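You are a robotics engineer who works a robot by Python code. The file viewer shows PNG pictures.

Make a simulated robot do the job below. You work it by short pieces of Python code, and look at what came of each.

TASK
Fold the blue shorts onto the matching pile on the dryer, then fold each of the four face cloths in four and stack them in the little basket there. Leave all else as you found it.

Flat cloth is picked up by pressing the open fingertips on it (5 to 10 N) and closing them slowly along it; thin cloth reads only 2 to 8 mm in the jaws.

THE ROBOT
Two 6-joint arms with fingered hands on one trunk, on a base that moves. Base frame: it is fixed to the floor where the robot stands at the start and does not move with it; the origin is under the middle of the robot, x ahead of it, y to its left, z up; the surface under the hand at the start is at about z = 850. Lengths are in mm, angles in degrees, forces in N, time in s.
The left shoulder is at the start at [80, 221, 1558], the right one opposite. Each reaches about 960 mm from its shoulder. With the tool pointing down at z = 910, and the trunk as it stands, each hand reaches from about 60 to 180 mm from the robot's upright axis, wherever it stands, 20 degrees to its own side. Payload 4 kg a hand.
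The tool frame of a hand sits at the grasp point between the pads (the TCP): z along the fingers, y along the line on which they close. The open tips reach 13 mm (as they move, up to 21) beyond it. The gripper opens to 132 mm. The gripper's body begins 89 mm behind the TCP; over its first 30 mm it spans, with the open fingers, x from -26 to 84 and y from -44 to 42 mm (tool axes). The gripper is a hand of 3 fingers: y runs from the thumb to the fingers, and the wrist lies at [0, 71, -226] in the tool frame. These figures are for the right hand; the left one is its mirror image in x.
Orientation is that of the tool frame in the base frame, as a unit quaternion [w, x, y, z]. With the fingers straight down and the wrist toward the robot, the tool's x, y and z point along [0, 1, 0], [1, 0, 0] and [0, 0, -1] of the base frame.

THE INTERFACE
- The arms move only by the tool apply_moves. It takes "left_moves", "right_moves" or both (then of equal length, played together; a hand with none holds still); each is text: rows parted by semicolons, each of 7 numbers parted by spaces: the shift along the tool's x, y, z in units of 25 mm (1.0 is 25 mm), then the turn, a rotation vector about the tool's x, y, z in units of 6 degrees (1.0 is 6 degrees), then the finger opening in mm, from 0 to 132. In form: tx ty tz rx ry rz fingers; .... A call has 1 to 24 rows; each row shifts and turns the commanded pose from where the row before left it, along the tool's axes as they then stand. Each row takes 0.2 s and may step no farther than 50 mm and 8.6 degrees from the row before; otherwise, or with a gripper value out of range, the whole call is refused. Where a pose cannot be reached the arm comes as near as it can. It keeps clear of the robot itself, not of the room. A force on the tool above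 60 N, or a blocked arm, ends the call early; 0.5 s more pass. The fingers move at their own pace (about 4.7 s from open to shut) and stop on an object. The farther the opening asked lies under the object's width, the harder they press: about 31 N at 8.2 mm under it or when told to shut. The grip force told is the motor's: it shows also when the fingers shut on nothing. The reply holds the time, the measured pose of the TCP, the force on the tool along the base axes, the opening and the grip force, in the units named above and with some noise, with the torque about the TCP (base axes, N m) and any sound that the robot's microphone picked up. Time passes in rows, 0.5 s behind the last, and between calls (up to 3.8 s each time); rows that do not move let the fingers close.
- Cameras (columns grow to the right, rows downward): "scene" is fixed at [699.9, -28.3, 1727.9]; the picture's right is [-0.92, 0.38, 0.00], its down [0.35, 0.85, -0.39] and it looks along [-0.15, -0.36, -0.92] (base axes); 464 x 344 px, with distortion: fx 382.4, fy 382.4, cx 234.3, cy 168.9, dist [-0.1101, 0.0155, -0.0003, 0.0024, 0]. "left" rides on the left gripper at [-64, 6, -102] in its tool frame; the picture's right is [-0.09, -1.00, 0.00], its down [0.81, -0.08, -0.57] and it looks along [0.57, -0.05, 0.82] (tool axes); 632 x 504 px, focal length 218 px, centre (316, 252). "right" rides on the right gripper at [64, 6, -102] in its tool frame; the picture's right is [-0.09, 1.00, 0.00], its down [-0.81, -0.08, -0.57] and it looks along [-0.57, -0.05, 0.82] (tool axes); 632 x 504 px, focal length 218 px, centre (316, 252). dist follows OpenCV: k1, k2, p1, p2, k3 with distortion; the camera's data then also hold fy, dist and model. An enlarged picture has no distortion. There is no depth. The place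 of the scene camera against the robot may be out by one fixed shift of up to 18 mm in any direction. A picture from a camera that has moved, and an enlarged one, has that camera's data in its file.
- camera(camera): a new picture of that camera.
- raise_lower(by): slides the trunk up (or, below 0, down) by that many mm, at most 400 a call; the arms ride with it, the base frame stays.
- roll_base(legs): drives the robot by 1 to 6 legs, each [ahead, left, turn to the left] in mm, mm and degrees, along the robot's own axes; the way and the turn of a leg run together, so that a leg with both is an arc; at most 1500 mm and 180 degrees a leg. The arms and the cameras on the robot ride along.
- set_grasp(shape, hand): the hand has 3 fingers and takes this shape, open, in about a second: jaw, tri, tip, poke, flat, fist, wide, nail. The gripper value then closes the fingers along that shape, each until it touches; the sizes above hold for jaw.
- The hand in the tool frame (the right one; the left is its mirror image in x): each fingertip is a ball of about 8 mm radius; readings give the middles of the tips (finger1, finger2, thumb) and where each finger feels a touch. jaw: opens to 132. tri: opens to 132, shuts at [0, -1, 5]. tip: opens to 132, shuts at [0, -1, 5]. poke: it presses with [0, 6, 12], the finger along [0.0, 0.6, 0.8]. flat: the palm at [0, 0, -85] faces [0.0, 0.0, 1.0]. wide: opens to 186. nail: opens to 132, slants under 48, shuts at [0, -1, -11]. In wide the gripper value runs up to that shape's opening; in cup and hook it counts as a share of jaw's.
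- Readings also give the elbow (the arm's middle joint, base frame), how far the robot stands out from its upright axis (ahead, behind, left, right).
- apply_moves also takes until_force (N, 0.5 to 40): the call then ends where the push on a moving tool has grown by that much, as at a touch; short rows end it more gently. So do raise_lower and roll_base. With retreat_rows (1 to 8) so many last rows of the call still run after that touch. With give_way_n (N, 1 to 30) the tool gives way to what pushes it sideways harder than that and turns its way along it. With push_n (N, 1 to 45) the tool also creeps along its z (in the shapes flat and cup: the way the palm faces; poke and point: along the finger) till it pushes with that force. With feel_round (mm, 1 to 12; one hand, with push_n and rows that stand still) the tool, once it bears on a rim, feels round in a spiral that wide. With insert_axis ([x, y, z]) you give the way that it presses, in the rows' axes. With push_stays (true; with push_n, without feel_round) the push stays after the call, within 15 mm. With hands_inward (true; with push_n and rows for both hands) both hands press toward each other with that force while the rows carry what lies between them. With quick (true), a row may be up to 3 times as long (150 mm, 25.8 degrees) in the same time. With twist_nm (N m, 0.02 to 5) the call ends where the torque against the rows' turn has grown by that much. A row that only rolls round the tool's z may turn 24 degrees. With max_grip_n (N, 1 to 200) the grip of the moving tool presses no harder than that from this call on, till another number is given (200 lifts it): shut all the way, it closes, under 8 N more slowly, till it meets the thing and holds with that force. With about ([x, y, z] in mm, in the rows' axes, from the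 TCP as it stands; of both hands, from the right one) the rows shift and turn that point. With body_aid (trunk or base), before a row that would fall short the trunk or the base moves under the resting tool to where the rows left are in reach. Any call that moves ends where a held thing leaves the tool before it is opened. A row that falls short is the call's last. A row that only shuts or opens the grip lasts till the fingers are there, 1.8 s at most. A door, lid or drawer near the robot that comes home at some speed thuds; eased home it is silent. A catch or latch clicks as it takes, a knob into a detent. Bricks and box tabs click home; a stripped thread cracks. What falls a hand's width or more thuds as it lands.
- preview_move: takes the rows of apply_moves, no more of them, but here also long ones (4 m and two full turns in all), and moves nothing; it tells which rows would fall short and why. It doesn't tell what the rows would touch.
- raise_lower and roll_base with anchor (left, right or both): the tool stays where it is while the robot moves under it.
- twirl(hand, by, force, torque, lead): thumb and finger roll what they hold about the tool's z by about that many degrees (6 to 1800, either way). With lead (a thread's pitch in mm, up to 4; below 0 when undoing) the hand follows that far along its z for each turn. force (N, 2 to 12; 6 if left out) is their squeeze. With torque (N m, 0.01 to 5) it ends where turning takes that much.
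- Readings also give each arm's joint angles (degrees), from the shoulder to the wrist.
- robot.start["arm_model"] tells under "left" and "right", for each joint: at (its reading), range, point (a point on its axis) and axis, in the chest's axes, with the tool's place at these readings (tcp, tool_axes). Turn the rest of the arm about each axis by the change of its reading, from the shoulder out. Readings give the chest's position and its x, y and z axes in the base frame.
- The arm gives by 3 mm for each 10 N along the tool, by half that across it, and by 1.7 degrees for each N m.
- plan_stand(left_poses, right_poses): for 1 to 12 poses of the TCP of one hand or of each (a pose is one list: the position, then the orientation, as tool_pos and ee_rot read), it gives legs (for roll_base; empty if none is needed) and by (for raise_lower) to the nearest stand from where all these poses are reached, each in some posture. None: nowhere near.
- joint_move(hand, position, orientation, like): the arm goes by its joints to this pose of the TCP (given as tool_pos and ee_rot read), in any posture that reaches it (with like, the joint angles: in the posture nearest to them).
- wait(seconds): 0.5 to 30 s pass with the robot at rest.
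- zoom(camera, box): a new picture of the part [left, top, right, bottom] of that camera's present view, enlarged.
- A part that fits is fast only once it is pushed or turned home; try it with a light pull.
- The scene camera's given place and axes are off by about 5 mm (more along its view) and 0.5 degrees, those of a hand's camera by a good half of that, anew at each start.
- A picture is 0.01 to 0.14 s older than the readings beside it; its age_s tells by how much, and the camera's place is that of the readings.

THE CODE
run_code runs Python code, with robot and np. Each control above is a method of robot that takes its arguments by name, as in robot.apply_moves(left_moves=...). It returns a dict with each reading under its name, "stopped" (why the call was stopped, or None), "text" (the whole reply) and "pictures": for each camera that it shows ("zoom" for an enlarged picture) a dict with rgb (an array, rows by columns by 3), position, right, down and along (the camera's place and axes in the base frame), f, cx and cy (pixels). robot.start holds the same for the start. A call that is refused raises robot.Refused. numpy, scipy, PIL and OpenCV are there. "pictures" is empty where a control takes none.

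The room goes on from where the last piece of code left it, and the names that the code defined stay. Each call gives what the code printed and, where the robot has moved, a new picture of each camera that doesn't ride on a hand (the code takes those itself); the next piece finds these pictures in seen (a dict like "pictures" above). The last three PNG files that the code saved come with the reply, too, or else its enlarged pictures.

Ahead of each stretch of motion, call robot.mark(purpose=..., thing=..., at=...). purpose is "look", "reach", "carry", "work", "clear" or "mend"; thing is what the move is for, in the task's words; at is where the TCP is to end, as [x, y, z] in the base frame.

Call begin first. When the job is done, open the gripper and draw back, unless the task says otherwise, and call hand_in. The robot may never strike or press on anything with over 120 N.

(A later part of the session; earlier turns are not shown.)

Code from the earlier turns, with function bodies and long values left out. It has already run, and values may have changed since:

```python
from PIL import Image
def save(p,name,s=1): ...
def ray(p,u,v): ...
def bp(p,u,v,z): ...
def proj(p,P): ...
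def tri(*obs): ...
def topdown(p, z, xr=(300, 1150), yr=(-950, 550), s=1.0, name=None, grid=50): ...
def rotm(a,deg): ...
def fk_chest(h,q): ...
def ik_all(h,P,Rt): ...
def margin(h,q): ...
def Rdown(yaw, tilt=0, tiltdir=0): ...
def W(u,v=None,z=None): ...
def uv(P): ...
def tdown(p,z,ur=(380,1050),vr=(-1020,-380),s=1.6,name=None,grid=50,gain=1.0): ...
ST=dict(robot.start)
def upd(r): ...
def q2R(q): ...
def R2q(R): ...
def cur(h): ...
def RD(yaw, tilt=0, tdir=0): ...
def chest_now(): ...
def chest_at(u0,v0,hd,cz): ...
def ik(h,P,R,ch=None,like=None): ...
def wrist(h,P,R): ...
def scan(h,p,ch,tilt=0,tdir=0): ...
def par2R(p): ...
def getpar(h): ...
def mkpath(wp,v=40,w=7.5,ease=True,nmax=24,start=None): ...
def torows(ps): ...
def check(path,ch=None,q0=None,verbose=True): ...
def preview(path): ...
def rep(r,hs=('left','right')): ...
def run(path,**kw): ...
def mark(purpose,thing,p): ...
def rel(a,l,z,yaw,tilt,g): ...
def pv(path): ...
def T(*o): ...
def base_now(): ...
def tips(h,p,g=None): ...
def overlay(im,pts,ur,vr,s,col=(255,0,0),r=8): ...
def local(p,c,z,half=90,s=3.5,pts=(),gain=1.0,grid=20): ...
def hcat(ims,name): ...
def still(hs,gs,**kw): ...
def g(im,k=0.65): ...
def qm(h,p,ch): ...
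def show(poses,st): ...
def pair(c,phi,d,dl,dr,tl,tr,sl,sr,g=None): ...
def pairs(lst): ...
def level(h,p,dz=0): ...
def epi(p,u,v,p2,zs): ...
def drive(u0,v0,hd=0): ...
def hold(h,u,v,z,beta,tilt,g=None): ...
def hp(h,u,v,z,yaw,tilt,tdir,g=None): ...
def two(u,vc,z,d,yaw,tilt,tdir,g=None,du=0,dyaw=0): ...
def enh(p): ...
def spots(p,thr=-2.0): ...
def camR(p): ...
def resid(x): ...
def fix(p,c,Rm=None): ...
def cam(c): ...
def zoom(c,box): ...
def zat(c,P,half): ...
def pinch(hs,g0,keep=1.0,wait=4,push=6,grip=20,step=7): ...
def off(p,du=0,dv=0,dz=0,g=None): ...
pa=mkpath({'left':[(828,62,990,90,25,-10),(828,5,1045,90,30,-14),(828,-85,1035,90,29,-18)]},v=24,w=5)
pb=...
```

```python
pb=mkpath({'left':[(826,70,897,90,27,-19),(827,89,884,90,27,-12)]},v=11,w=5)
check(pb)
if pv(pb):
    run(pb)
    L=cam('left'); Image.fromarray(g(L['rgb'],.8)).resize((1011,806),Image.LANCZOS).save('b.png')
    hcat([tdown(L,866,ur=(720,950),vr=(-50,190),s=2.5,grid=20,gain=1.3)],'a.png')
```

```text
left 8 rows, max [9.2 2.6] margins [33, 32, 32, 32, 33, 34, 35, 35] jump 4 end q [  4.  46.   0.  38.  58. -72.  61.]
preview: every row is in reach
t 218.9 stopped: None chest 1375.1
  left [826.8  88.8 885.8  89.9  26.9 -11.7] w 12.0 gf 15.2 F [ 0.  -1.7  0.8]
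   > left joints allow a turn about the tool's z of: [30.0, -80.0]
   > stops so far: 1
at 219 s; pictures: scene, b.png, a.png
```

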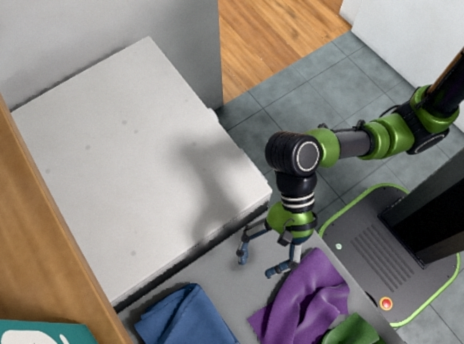

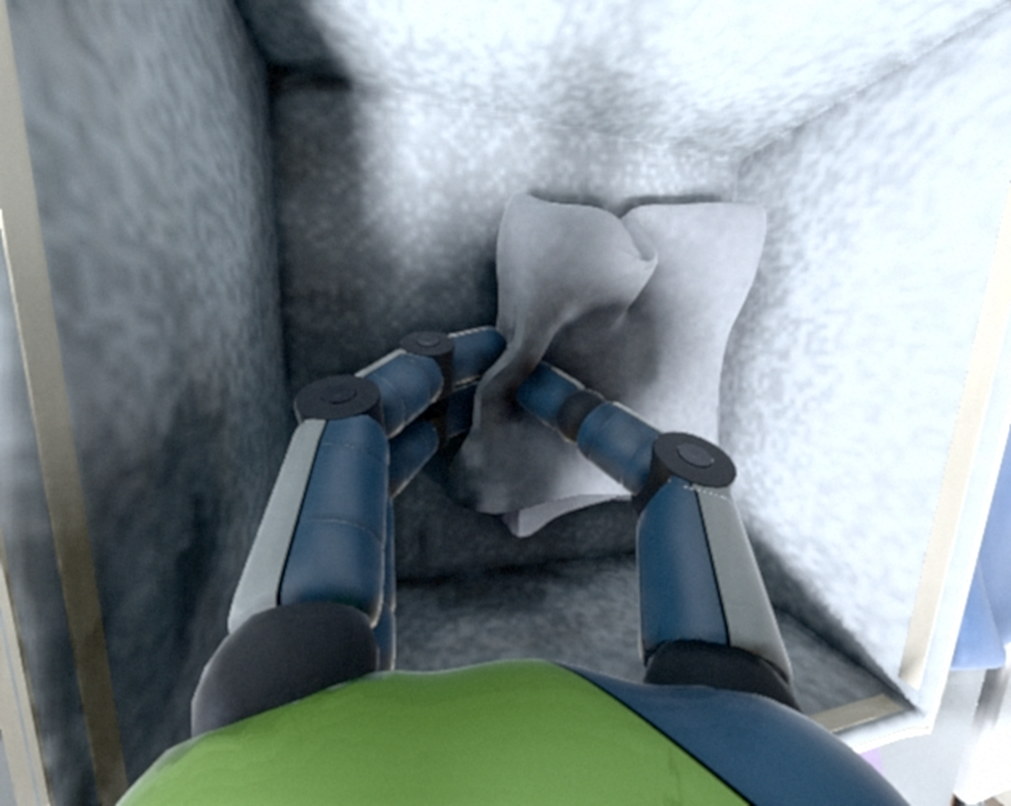

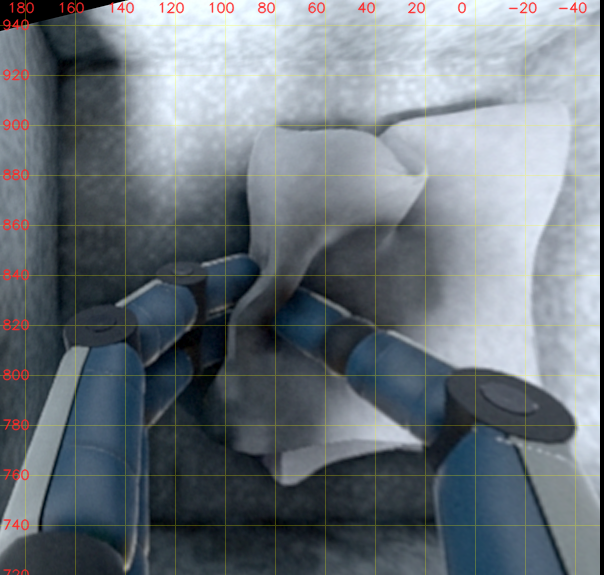

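```python
mark('clear','gray face cloth',(800,90,1010))
still(('left',),[28])
pb=mkpath({'left':[(826,100,892,90,27,-3,28),(824,112,910,90,27,8,28),(815,108,950,90,28,6,28),(795,85,1010,90,30,0,36)]},v=14,w=5)
check(pb)
if pv(pb):
    run(pb)
    L=cam('left'); Image.fromarray(g(L['rgb'],.8)).resize((1011,806),Image.LANCZOS).save('b.png')
    hcat([tdown(L,868,ur=(720,950),vr=(-50,190),s=2.5,grid=20,gain=1.3)],'a.png')
```

```text
t 220.4 stopped: None chest 1375.1
  left [826.7  89.  884.7  89.9  26.9 -11.7] w 23.2 gf 5.4 F [ 0.1 -0.9 -0.6]
   > left_mean force: [0.31, -0.98, -0.12]
   > right_mean force: [-1.04, 0.19, -0.18]
   > left joints allow a turn about the tool's z of: [30.0, -80.0]
   > stops so far: 1
left 14 rows, max [13.6  4.9] margins [38, 41, 42, 42, 41, 39, 37, 35, 33, 32, 30, 29, 29, 28] jump 6 end q [  0.  37.   0.  78.  40. -86.  86.]
preview: every row is in reach
t 222.2 stopped: stopped in row 7 (left hand): the held thing left the tool; the commanded pose is now the measured one chest 1375.1
  left [821.2 110.8 923.2  90.2  27.6   7.7] w 28.8 gf 0.0 F [ 1.4 -0.8 -1.2]
   > left joints allow a turn about the tool's z of: [270.0, -80.0]
   > stops so far: 1
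   > stopped in row 7 (left hand): the held thing left the tool; the commanded pose is now the measured one
at 222 s; pictures: scene, b.png, a.png
```

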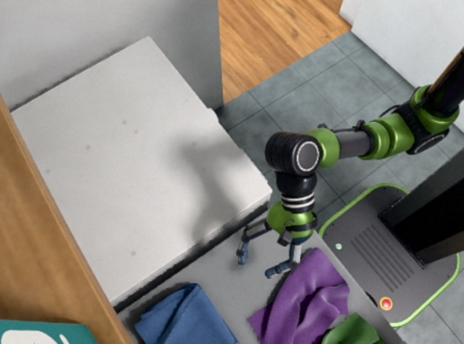

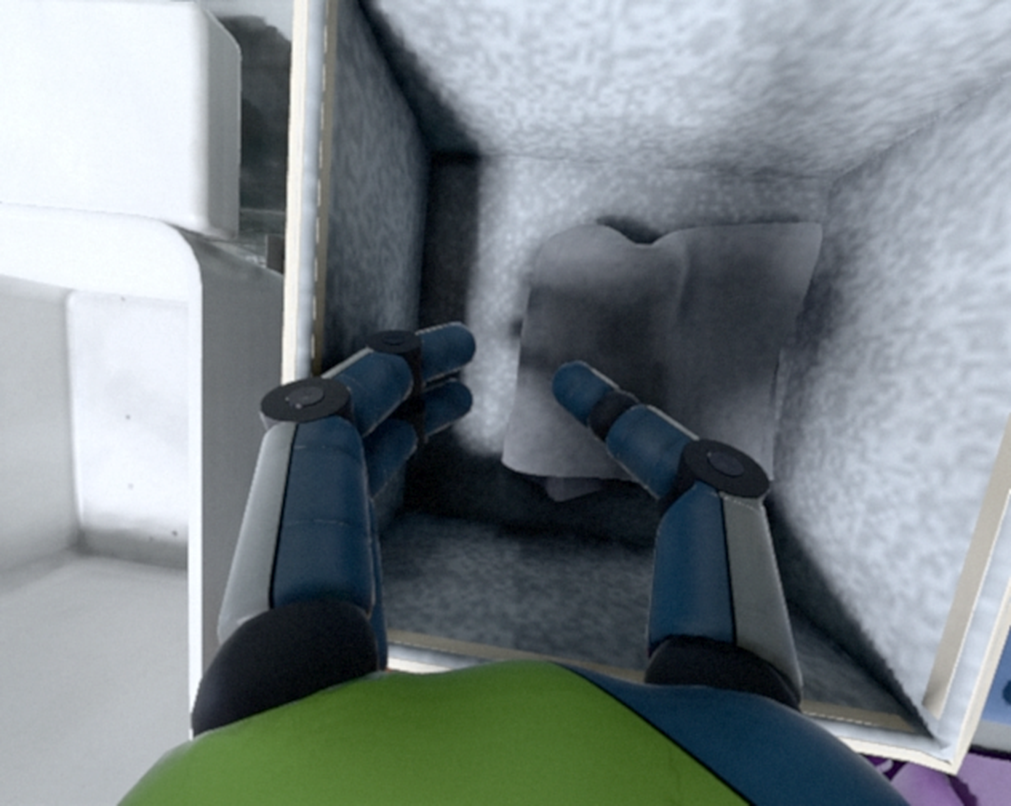

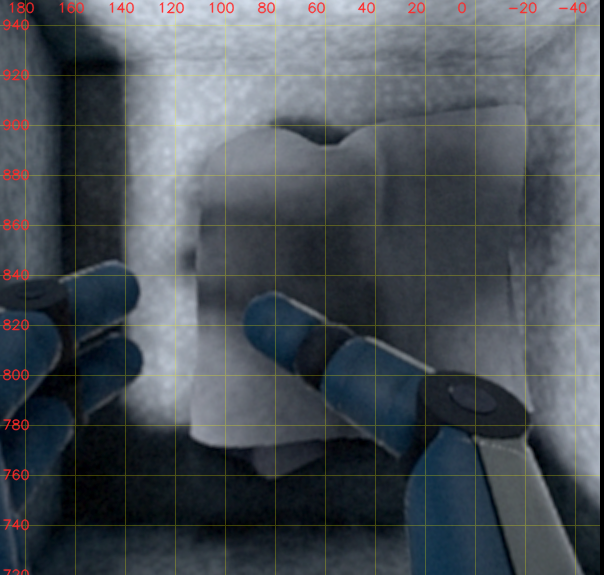

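```python
a=zoom('left',[290,120,540,330])
pb=mkpath({'left':[(812,108,955,90,28,6,32),(770,70,1010,88,32,0,38),(690,10,1020,84,40,-4,40)]},v=22,w=5)
check(pb)
if pv(pb):
    run(pb)
    L=cam('left'); b=zat('left',(835,50,865),100)
    hcat([g(a['rgb'],.6),g(b['rgb'],.6),L['rgb']],'b.png')
```

```text
left 12 rows, max [21.1  2. ] margins [38, 35, 32, 30, 28, 27, 27, 27, 27, 28, 29, 29] jump 5 end q [ -7.  18.   0. 106.  40. -85.  87.]
preview: every row is in reach
t 225.7 stopped: None chest 1375.1
  left [ 690.3   10.8 1019.9   84.1   40.    -3.8] w 39.6 gf 0.1 F [ 0.5  0.2 -1.3]
   > left joints allow a turn about the tool's z of: [50.0, -70.0]
   > stops so far: 1
at 226 s; pictures: scene, b.png
```

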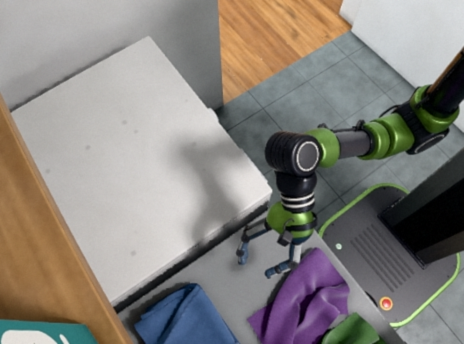

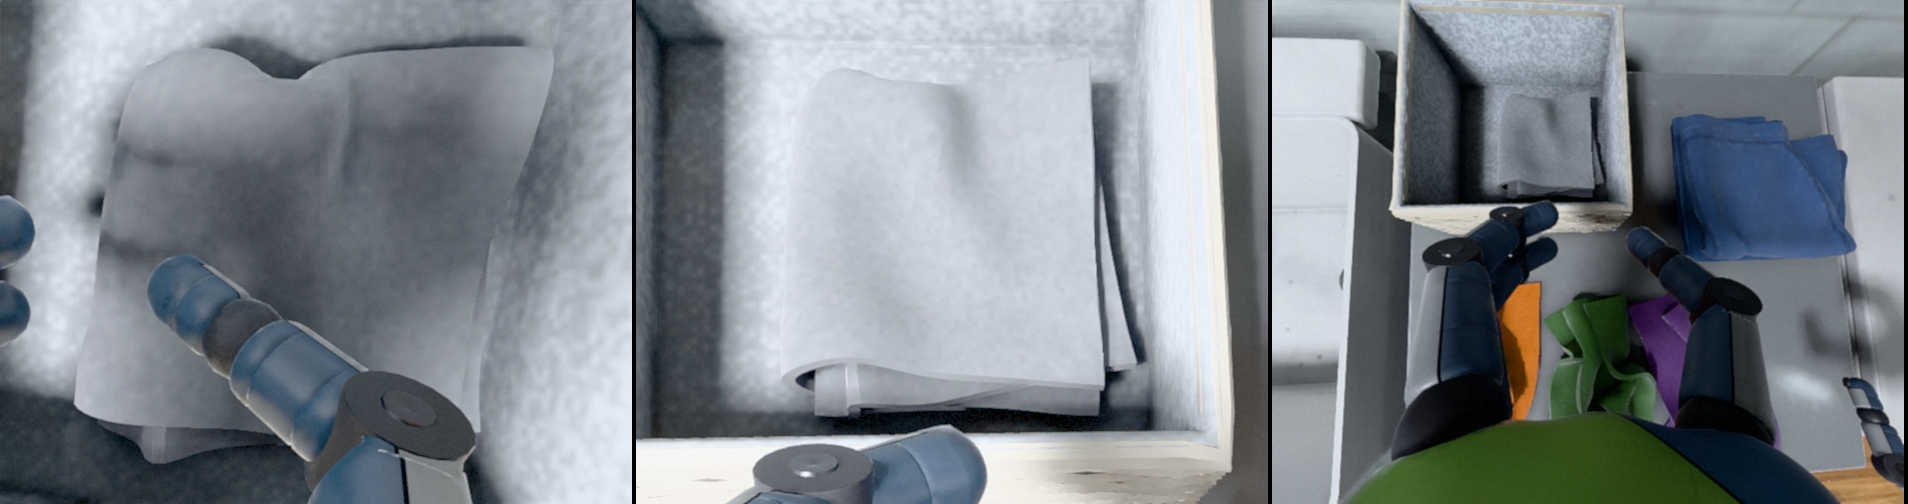

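```python
gr=level('right',(622,-170,869,-88,3,0,36))
mark('reach','purple face cloth',gr)
pa=mkpath({'left':[(610,-25,960,88,18,-6,36)],'right':[(590,-215,945,-78,26,4,38),off(gr,0,0,45)]},v=24,w=7) if False else mkpath({'left':[(650,-5,985,86,30,-5,38),(612,-25,955,88,16,-6,36)],'right':[(595,-215,945,-76,26,4,38),off(gr,0,0,48)]},v=24,w=7)
check(pa)
if pv(pa):
    run(pa)
    L=cam('left');R=cam('right'); c=(600,-120)
    hcat([local(L,c,854,half=110,s=3.2,gain=1.5),local(R,c,854,half=110,s=3.2,gain=1.5,pts=tips('right',gr))],'a.png')
    hcat([g(L['rgb'],.7),g(R['rgb'],.7)],'b.png')
```

```text
left 10 rows, max [13.3  3.8] margins [29, 29, 28, 27, 26, 25, 23, 22, 21, 20] jump 3 end q [-11.  17.   0. 103.  43. -94. 105.]
right 10 rows, max [15.4  6.7] margins [16, 15, 14, 14, 13, 12, 12, 12, 12, 12] jump 9 end q [  -6.   23.    0.   90.   39. -103.  106.]
preview: every row is in reach
t 228.2 stopped: None chest 1375.1
  left [611.3 -24.6 955.2  88.   16.1  -6.2] w 36.8 gf 0.1 F [ 0.1 -0.3  0.1]
  right [ 621.6 -169.7  916.9  -88.1    3.    -1.6] w 37.6 gf 0.1 F [-0.2 -0.1  0.3]
   > left joints allow a turn about the tool's z of: [30.0, -60.0]
   > right joints allow a turn about the tool's z of: [70.0, -20.0]
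   > stops so far: 1
at 228 s; pictures: scene, a.png, b.png
```

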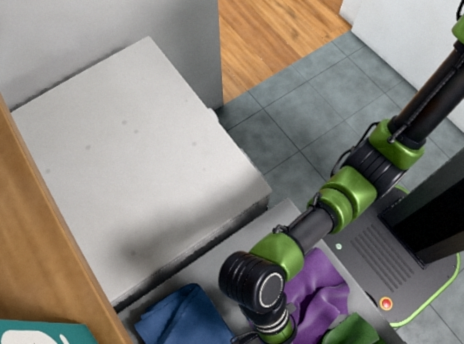

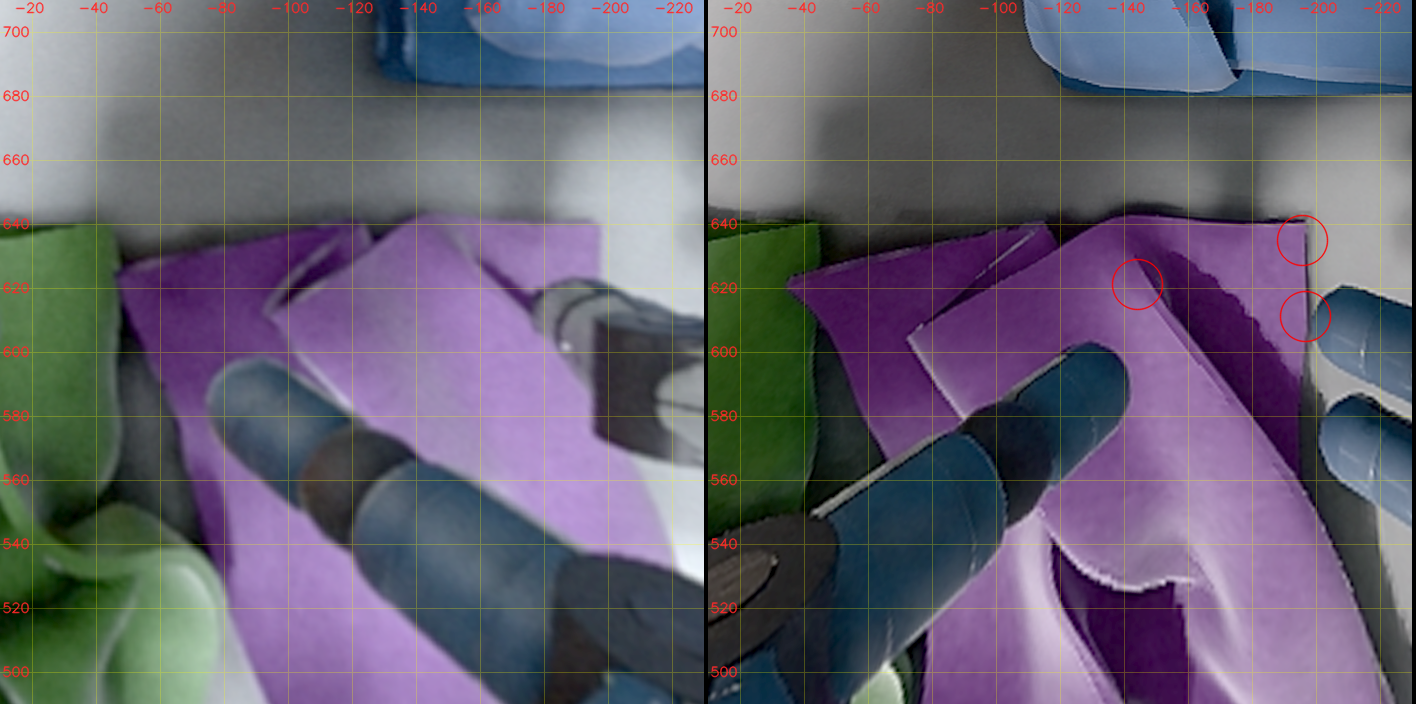

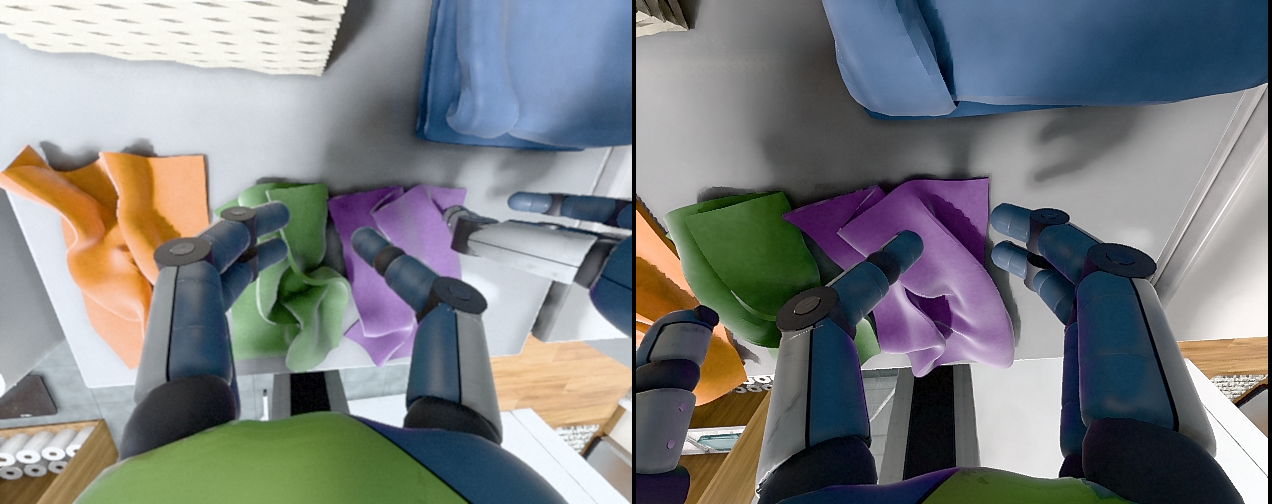

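```python
def fromF(h,F,yaw,roll,g,fwd=0):
    """pose whose two fingertips' middle is at F; roll>0 lifts the thumb"""
    e=np.array([np.cos(np.radians(yaw)),np.sin(np.radians(yaw))])
    p=np.array([0,0,0,yaw,fwd-roll*e[0],-roll*e[1],g],float)
    p[:3]=np.array(F)-uv(par2R(p)@np.array([0,g/2+8,5.])); return p
p1_=fromF('right',(622,-190,863),-90,20,36); print(p1_.round(1),[uv(t).round().tolist() for t in tips('right',p1_)])
pa=mkpath({'right':[off(p1_,0,0,20),tuple(p1_)]},v=16,w=5); check(pa)
if pv(pa):
    run(pa)
    R_=par2R(p1_); d=R_.T@W(0,-8,0)/25
    rows=['0 0 0 0 0 0 36']*3+['%.4f %.4f %.4f 0 0 0 36'%tuple(d)]*5
    r=robot.apply_moves(right_moves='; '.join(rows),push_n=4); rep(r,('right',))
    print([uv(t).round(1).tolist() for t in tips('right',getpar('right'))])
    L=cam('left');R=cam('right'); c=(600,-150)
    hcat([local(L,c,854,half=110,s=3.2,gain=1.5),local(R,c,854,half=110,s=3.2,gain=1.5)],'a.png')
    hcat([g(L['rgb'],.7),g(R['rgb'],.7)],'b.png')
```

```text
[ 622.  -167.3  876.6  -90.    -0.    20.    36. ] [[634.0, -190.0, 863.0], [610.0, -190.0, 863.0], [622.0, -141.0, 882.0]]
right 8 rows, max [13.6  4.7] margins [12, 12, 13, 14, 15, 17, 17, 18] jump 5 end q [  3.  22.   0.  78.  61. -97.  98.]
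preview: every row is in reach
t 230.3 stopped: None chest 1375.1
  right [ 622.8 -167.6  876.4  -89.8    0.2   20. ] w 37.4 gf 0.0 F [-0.1 -0.3  0.6]
   > right joints allow a turn about the tool's z of: [70.0, -30.0]
   > stops so far: 1
t 232.5 stopped: None chest 1375.1
  right [ 623.5 -203.3  872.   -89.7    0.4   19.9] w 36.0 gf 0.0 F [-0.   2.5 10.5]
   > right joints allow a turn about the tool's z of: [70.0, -20.0]
   > stops so far: 1
[[635.6, -226.0, 858.5], [611.7, -226.0, 858.4], [623.3, -177.4, 877.1]]
at 233 s; pictures: scene, a.png, b.png
```

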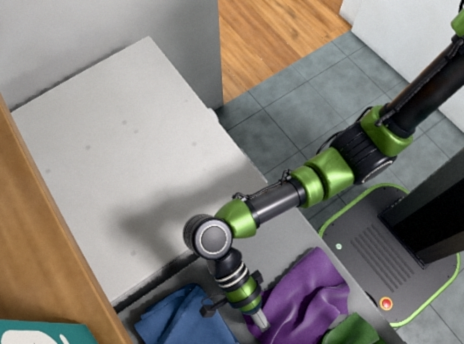

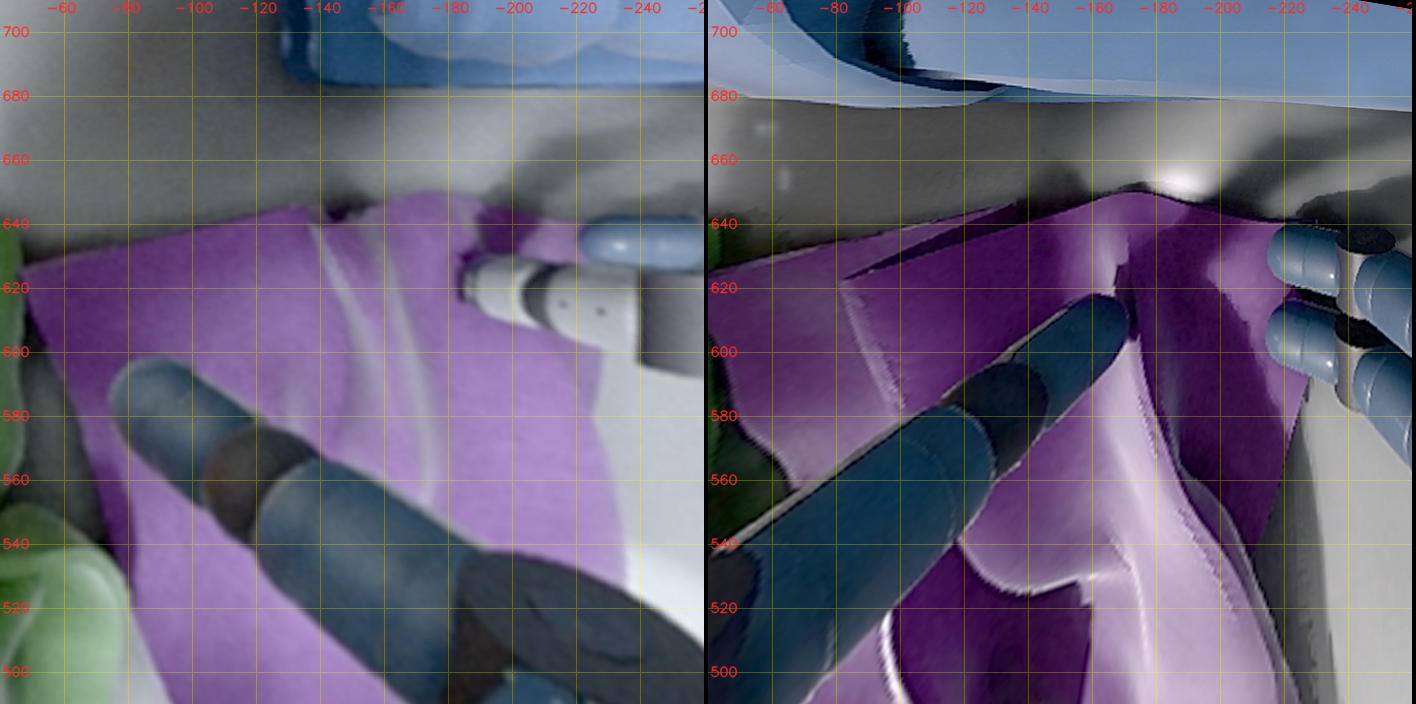

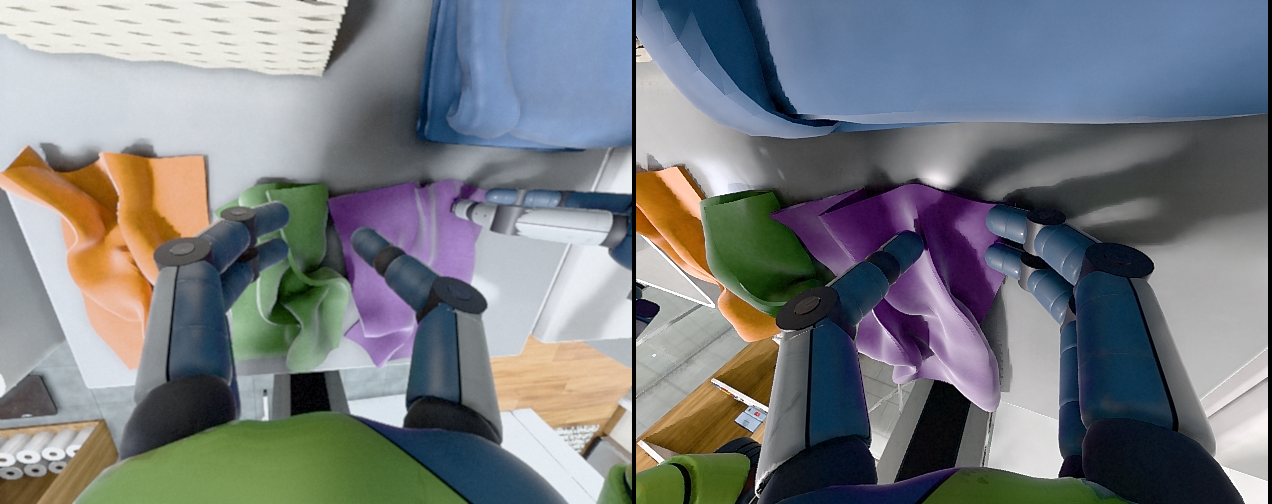

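```python
pa=mkpath({'right':[tuple(fromF('right',(623.5,-226,859.5),-90,10,36)),tuple(fromF('right',(623.5,-226,860.5),-90,0,36))]},v=12,w=4.5)
check(pa); run(pa)
pinch(('right',),36,keep=0.3,wait=3,step=6,push=6,grip=20)
L=cam('left')
hcat([g(zat('left',(620,-170,860),70)['rgb'],.7),g(zoom('right',[170,110,470,350])['rgb'],.6)],'b.png')
```

```text
right 7 rows, max [1.4 3.8] margins [15, 15, 15, 15, 15, 15, 15] jump 4 end q [ -2.  23.   0.  81.  41. -99. 101.]
t 234.8 stopped: None chest 1375.0
  right [ 623.  -202.   863.7  -90.1   -0.3    0. ] w 29.6 gf 4.2 F [-0.4 -0.6  6.5]
   > right joints allow a turn about the tool's z of: [70.0, -30.0]
   > stops so far: 1
t 237.8 stopped: None chest 1375.1
  right [ 622.8 -196.2  864.5  -90.1   -0.3    0.2] w 13.2 gf 20.0 F [ 0.4 -1.6  6.8]
   > left_mean force: [0.09, -0.12, 0.2]
   > right_mean force: [0.36, -1.42, 6.44]
   > right joints allow a turn about the tool's z of: [70.0, -30.0]
   > stops so far: 1
[[[12.0, 10.0, 4.1], [-11.3, 11.6, 3.1], [0.1, -8.4, 1.2]]]
at 238 s; pictures: scene, b.png
```

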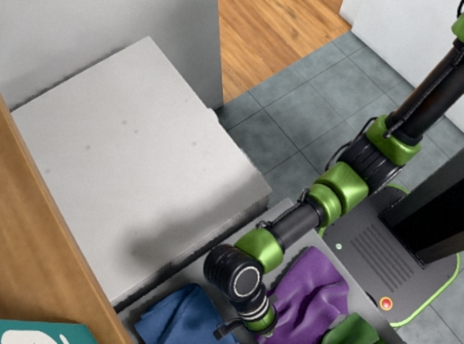

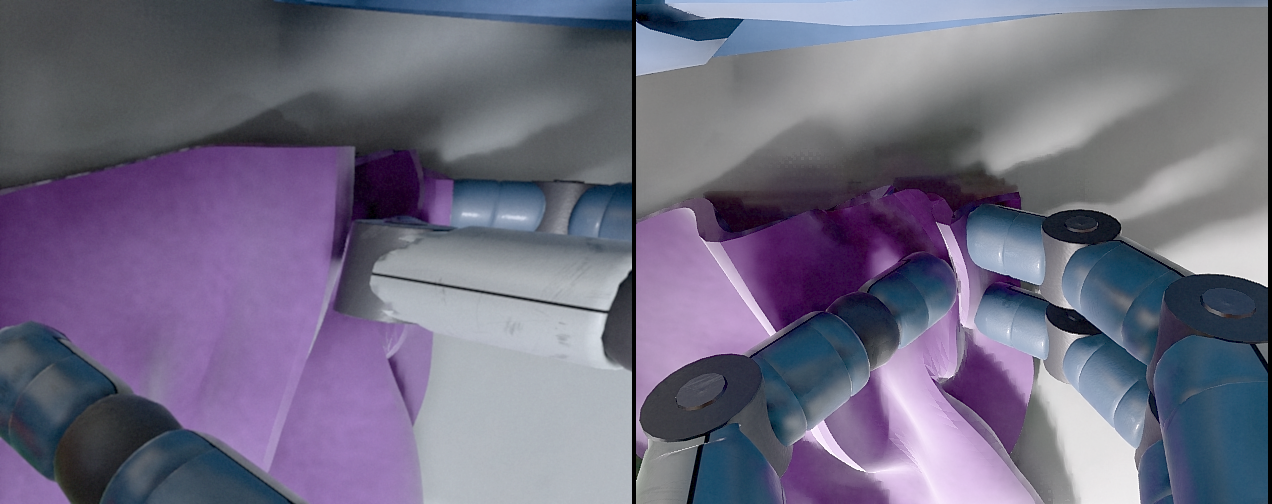

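```python
mark('work','purple face cloth',(628,-295,885))
pa=mkpath({'right':[(624,-202,880,-90,0,0),(628,-295,884,-90,2,6)],'left':[(612,-35,950,89,14,-5,36),(612,-112,915,95,4,0,36)]},v=14,w=4)
check(pa)
if pv(pa):
    run(pa); print(ST['right_fingertips'])
    L=cam('left');R=cam('right'); c=(590,-150)
    hcat([local(L,c,853,half=120,s=3,gain=1.5),local(R,c,853,half=120,s=3,gain=1.5)],'a.png')
    hcat([g(L['rgb'],.7),g(R['rgb'],.7)],'b.png')
```

```text
right 11 rows, max [12.6  1. ] margins [15, 14, 13, 12, 12, 11, 10, 10, 9, 8, 8] jump 2 end q [  11.   24.    0.   82.   48. -106.   93.]
left 11 rows, max [12.6  2.5] margins [20, 21, 21, 22, 22, 23, 24, 25, 26, 26, 27] jump 3 end q [-22.  25.   0.  86.  34. -88. 120.]
preview: every row is in reach
t 240.5 stopped: None chest 1375.1
  right [ 627.8 -294.5  882.   -90.2    1.8    5.8] w 11.2 gf 20.4 F [-0.1  0.8 -0.2]
  left [ 611.5 -112.5  915.    94.8    3.9    0.2] w 36.8 gf 0.0 F [-0.2  0.7  0.2]
   > left joints allow a turn about the tool's z of: [50.0, -50.0]
   > right joints allow a turn about the tool's z of: [80.0, -10.0]
   > stops so far: 1
[[12.0, 8.9, 4.0], [-12.4, 11.7, 4.6], [0.1, -8.4, 1.2]]
at 241 s; pictures: scene, a.png, b.png
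```

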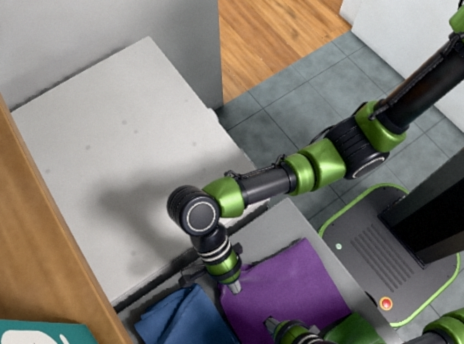

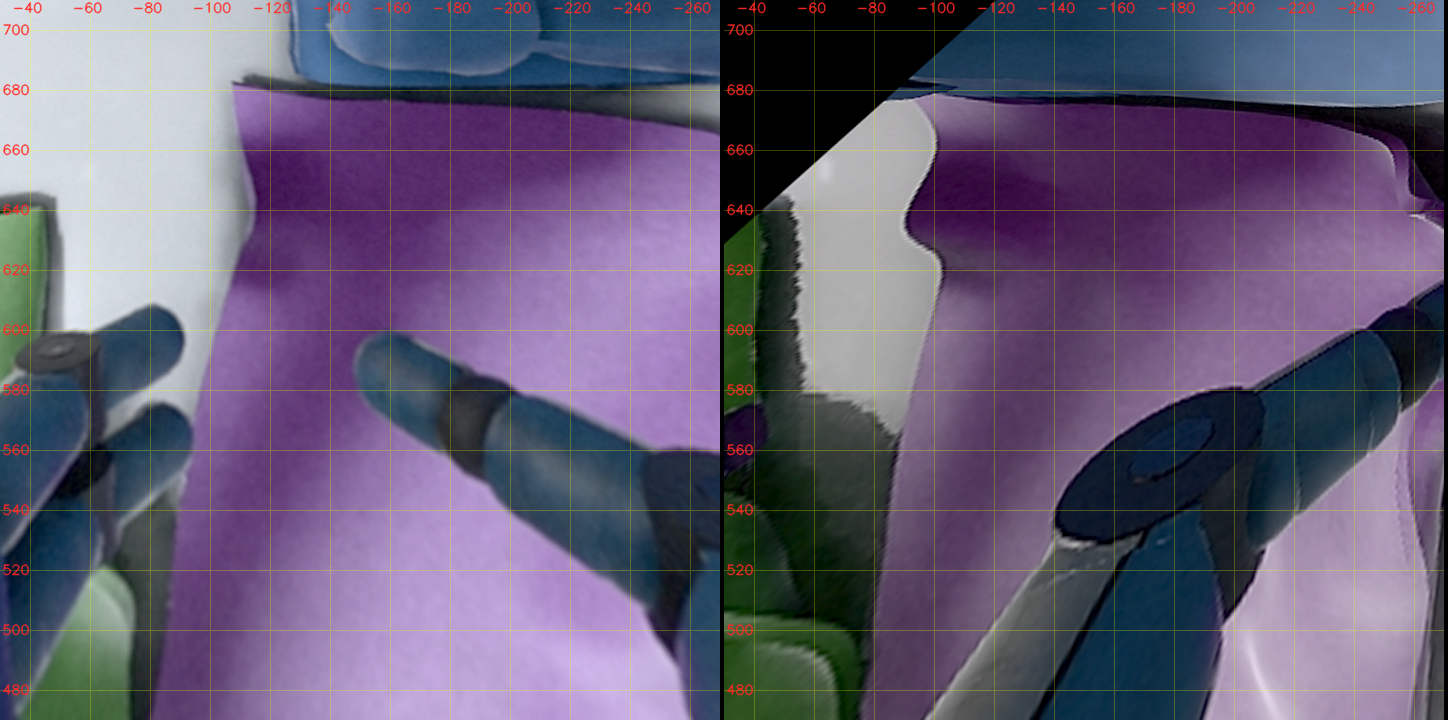

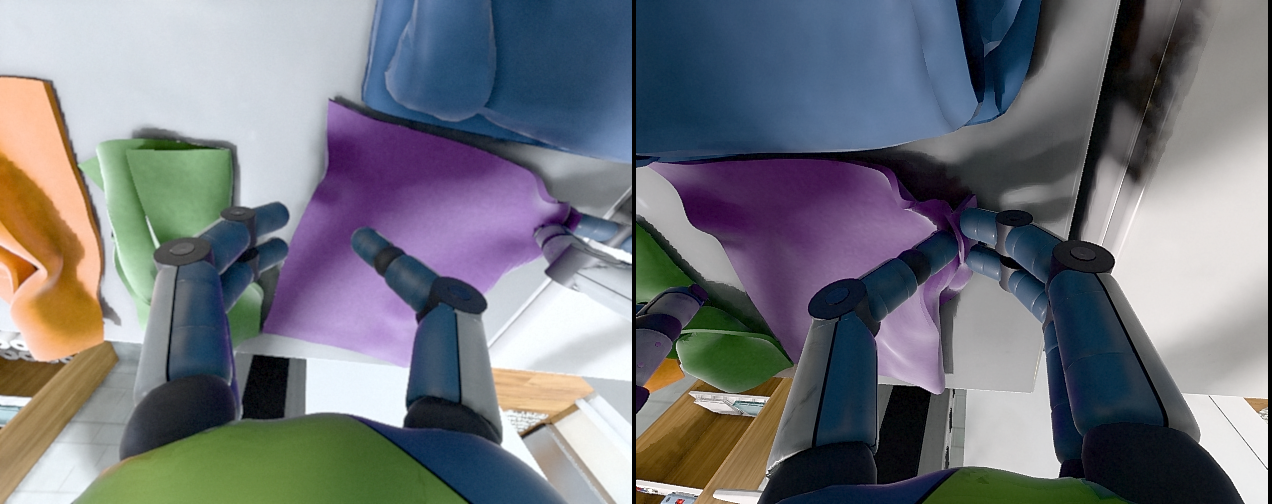

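```python
gl=level('left',(657,-143,869,91,2,0,36))
print([uv(t).round().tolist() for t in tips('left',gl)])
mark('reach','purple face cloth',gl)
pa=mkpath({'left':[off(gl,-4,3,22),tuple(gl)]},v=18,w=6)
check(pa)
if pv(pa):
    run(pa)
    pinch(('left',),36,keep=0.8,wait=4,step=6,push=6,grip=20)
    hcat([g(zoom('left',[170,110,470,350])['rgb'],.6),g(cam('right')['rgb'],.7)],'b.png')
```

```text
[[645.0, -117.0, 864.0], [669.0, -117.0, 865.0], [658.0, -169.0, 864.0]]
left 7 rows, max [15.4  1.5] margins [26, 27, 28, 29, 32, 34, 34] jump 6 end q [-23.  35.   0.  62.  35. -80. 112.]
preview: every row is in reach
t 242.3 stopped: None chest 1375.1
  left [ 657.4 -143.5  869.1   91.1    1.8    1.4] w 36.6 gf 0.1 F [-0.2  0.4  0.3]
   > left joints allow a turn about the tool's z of: [60.0, -50.0]
   > stops so far: 1
t 244.9 stopped: None chest 1375.1
  left [ 658.4 -156.8  863.8   91.3    2.     1.4] w 13.6 gf 19.9 F [-0.6  1.9  6.2]
   > left_mean force: [-1.27, 1.76, 6.51]
   > right_mean force: [-0.37, 0.59, -0.1]
   > left joints allow a turn about the tool's z of: [50.0, -50.0]
   > stops so far: 1
[[[-11.2, 8.8, 3.5], [11.8, 8.6, 3.2], [0.1, -8.3, 0.9]]]
at 245 s; pictures: scene, b.png
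```

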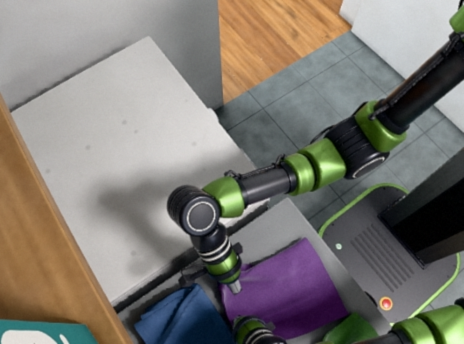

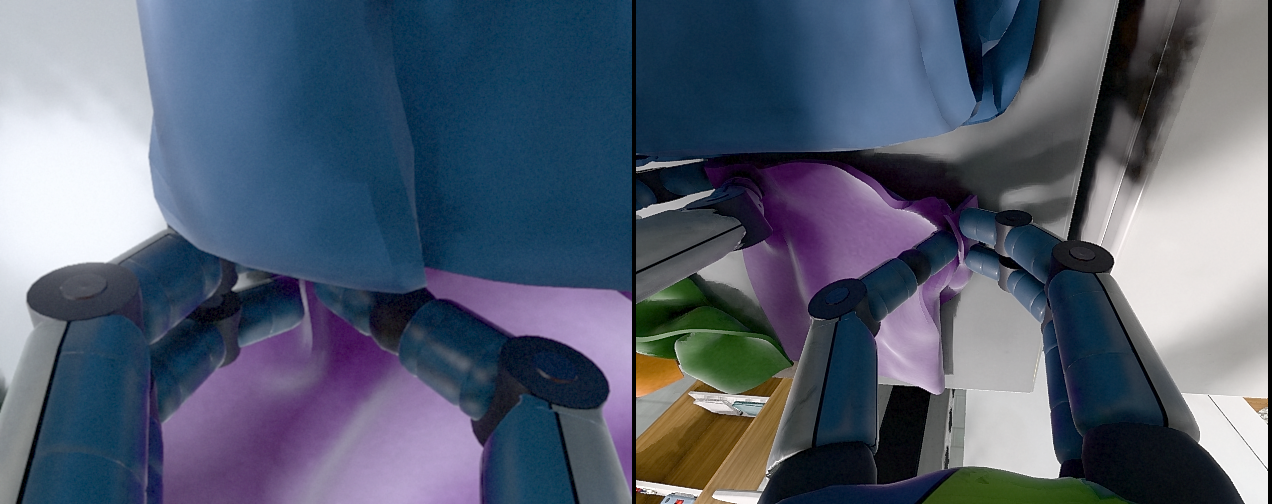

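```python
mark('carry','purple face cloth',(480,-490,1078))
pa=mkpath({'left':[hp('left',645,-156,880,90,6,-30),hp('left',610,-148,935,72,34,-42),hp('left',570,-143,1000,48,62,-46)],
           'right':[hp('right',622,-296,893,88,10,-40),hp('right',600,-299,940,76,38,-30),hp('right',570,-301,1000,58,64,-30)]},v=22,w=6)
check(pa)
if pv(pa):
    r=run(pa)
    if not r['stopped']:
        r=robot.raise_lower(by=132); rep(r)
        print(ST['left_fingertips'],ST['right_fingertips'])
        L=cam('left');R=cam('right')
        hcat([g(L['rgb'],.8),g(R['rgb'],.7)],'b.png')
```

```text
left 15 rows, max [14.6  5.8] margins [36, 35, 35, 35, 34, 34, 34, 34, 33, 33, 32, 32, 31, 31, 31] jump 7 end q [-15.   4.   0. 109.  67. -84.  48.]
right 15 rows, max [11.1  5.8] margins [8, 8, 9, 9, 9, 10, 10, 10, 9, 9, 9, 8, 8, 7, 7] jump 5 end q [  28.   -0.    0.  113.   74. -107.   35.]
preview: every row is in reach
t 248.5 stopped: None chest 1375.1
  left [ 569.4 -143.3  997.7   48.    42.8  -44.5] w 10.8 gf 20.1 F [ 0.2 -1.5 -1.9]
  right [ 570.2 -300.5 1000.3  -58.2   55.5   32.2] w 10.4 gf 20.0 F [-1.3  0.4 -0.8]
   > left joints allow a turn about the tool's z of: [230.0, -100.0]
   > right joints allow a turn about the tool's z of: [130.0, -30.0]
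   > stops so far: 1
t 250.6 stopped: None chest 1507.6
  left [ 569.9 -143.2 1128.9   48.    42.9  -44.5] w 10.8 gf 20.1 F [ 0.1 -0.1 -2.4]
  right [ 570.  -300.9 1130.9  -58.2   55.5   32.2] w 10.4 gf 20.5 F [-1.2  0.5 -1. ]
   > stops so far: 1
[[-11.8, 8.3, 3.8], [11.8, 7.7, 2.0], [0.5, -7.0, 1.3]] [[11.8, 8.4, 3.7], [-12.1, 10.0, 4.0], [0.1, -8.4, 1.2]]
at 251 s; pictures: scene, b.png
```

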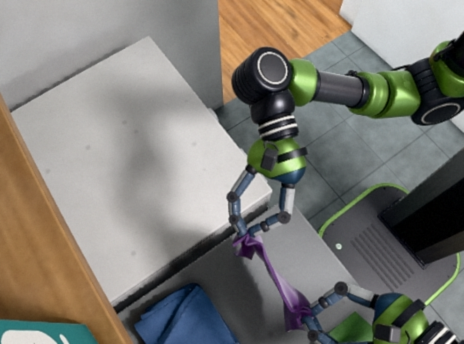

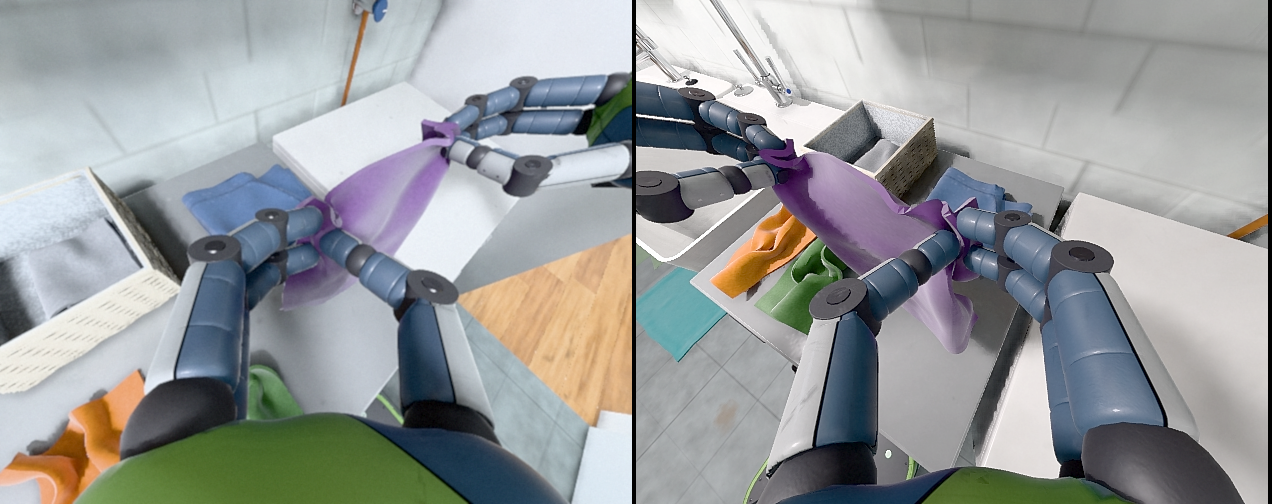

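```python
r=drive(22,-560)
VC=-580; d=160
pa=mkpath(pairs([two(475,VC,1112,d,45,68,-44)]),v=22,w=6)
check(pa)
if pv(pa):
    run(pa); print(ST['left_fingertips'],ST['right_fingertips'])
    a=zoom('left',[230,80,550,400]);b=zoom('right',[100,80,420,400]);S=zoom('scene',[130,30,330,190])
    hcat([g(a['rgb'],.8),g(b['rgb'],.7)],'b.png'); Image.fromarray(g(S['rgb'],.7)).resize((928,696),Image.LANCZOS).save('c.png')
```

```text
t 256.3 stopped: None chest 1507.3
  left [ 568.8 -627.7 1129.4   48.4   43.   -44.1] w 10.8 gf 20.3 F [-0.1 -0.3 -2.9]
  right [ 569.9 -785.4 1131.3  -57.9   55.3   32.6] w 10.4 gf 19.8 F [-1.2  0.3 -0.6]
   > stops so far: 1
base [  22.2 -563.7    1.2]
left 10 rows, max [19.4  1. ] margins [30, 29, 28, 27, 25, 23, 21, 19, 17, 16] jump 3 end q [  7. -15.   0. 121.  75. -98.  29.]
right 10 rows, max [19.3  1.7] margins [7, 7, 7, 7, 7, 7, 8, 8, 9, 9] jump 2 end q [  16.  -15.    0.  122.   76. -105.   27.]
preview: every row is in reach
t 259.6 stopped: None chest 1507.4
  left [ 474.5 -496.8 1111.7   44.9   48.8  -47.4] w 9.6 gf 19.8 F [-0.2 -0.7 -2. ]
  right [ 474.4 -657.9 1112.1  -44.9   48.7   47.4] w 10.4 gf 20.3 F [-1.2  0.2 -0.2]
   > left joints allow a turn about the tool's z of: [360.0, -210.0]
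   > right joints allow a turn about the tool's z of: [140.0, -190.0]
   > stops so far: 1
[[-12.2, 6.8, 3.6], [11.8, 7.7, 2.0], [0.5, -7.0, 1.3]] [[11.3, 8.1, 3.4], [-12.1, 10.0, 4.0], [0.1, -8.4, 1.2]]
at 260 s; pictures: scene, b.png, c.png
```

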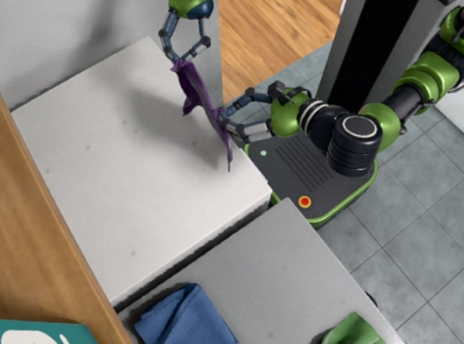

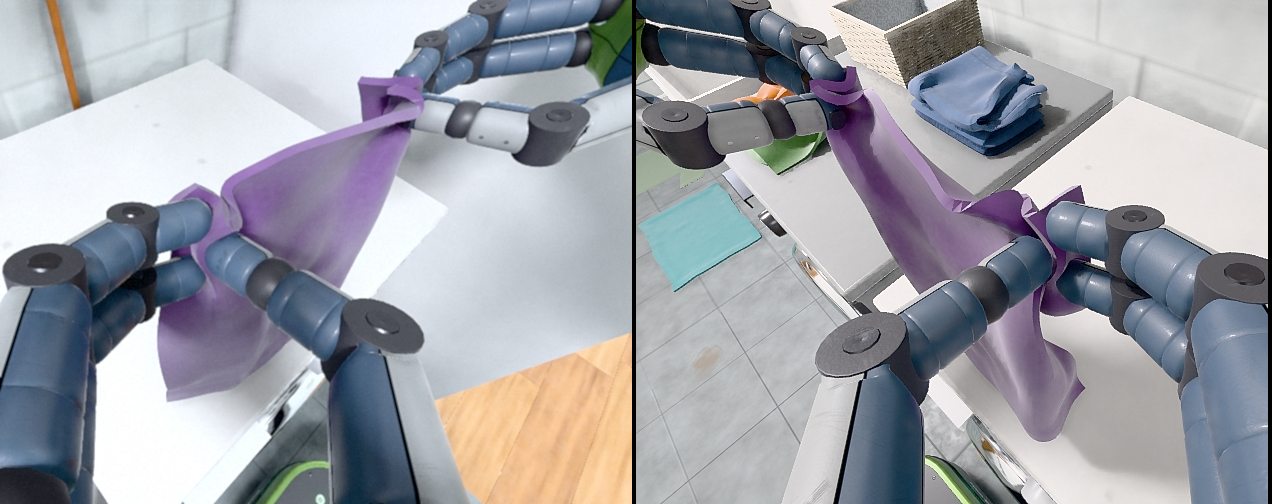

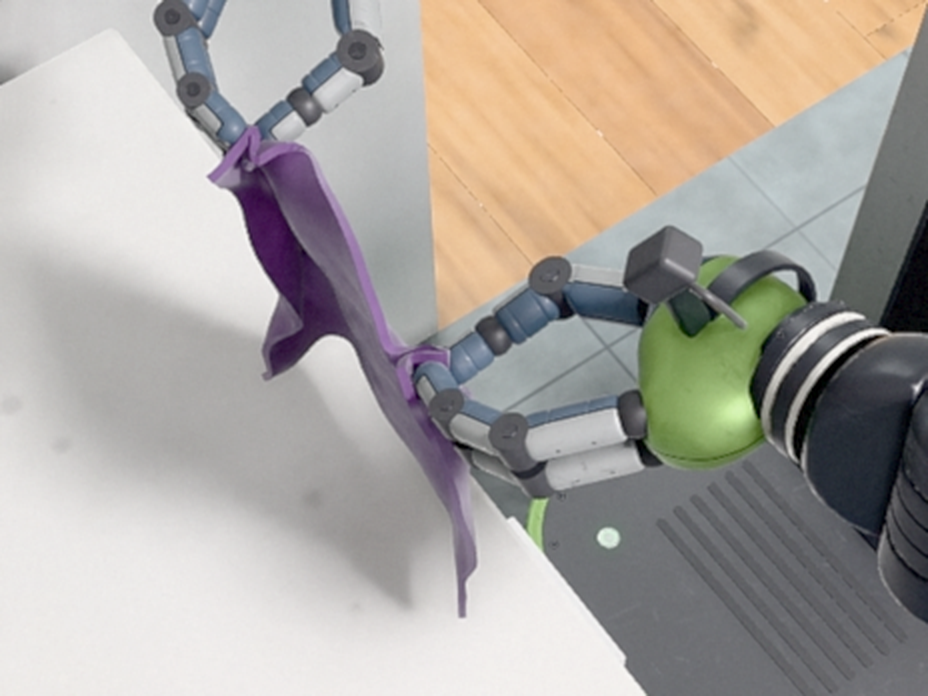

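```python
print('BL',T((a,166,401),(S,463/2,617/2))); print('BR',T((b,1085-636,387),(S,268/2,378/2)))
pa=mkpath({'left':[hp('left',462,-503,1090,62,68,-28)],'right':[hp('right',462,-656,1090,75,68,-12)]},v=14,w=6)
check(pa)
if pv(pa):
    run(pa); print(ST['left_fingertips'],ST['right_fingertips'])
    a=cam('left');b=cam('right');S=zoom('scene',[130,30,330,190])
    hcat([g(a['rgb'],.8),g(b['rgb'],.7)],'b.png'); Image.fromarray(g(S['rgb'],.7)).resize((928,696),Image.LANCZOS).save('c.png')
```

```text
BL (array([ 482.5, -482.9,  885.7]), [0.3, 0.3])
BR (array([ 494.4, -666.2,  903.6]), [2.4, 2.4])
left 8 rows, max [4.2 2.7] margins [17, 20, 23, 22, 22, 21, 21, 21] jump 5 end q [ -3. -26.   0. 125.  69. -73.  31.]
right 8 rows, max [4.1 5.2] margins [10, 14, 20, 18, 17, 16, 16, 16] jump 10 end q [ -2. -33.   0. 130.  62. -57.  35.]
preview: every row is in reach
t 264.1 stopped: None chest 1507.5
  left [ 462.6 -503.8 1090.    61.7   60.2  -32. ] w 9.2 gf 19.8 F [ 0.8 -0.7 -2.3]
  right [ 461.6 -655.4 1089.6  -75.1   66.8   13.7] w 8.8 gf 19.8 F [-1.6  1.1 -0.5]
   > left joints allow a turn about the tool's z of: [250.0, -90.0]
   > right joints allow a turn about the tool's z of: [60.0, -270.0]
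   > stops so far: 1
[[-12.2, 6.8, 3.6], [11.8, 7.1, 2.7], [0.5, -7.0, 1.3]] [[12.9, 7.4, 4.0], [-12.1, 10.0, 4.0], [-0.3, -6.8, 0.7]]
at 264 s; pictures: scene, b.png, c.png
```

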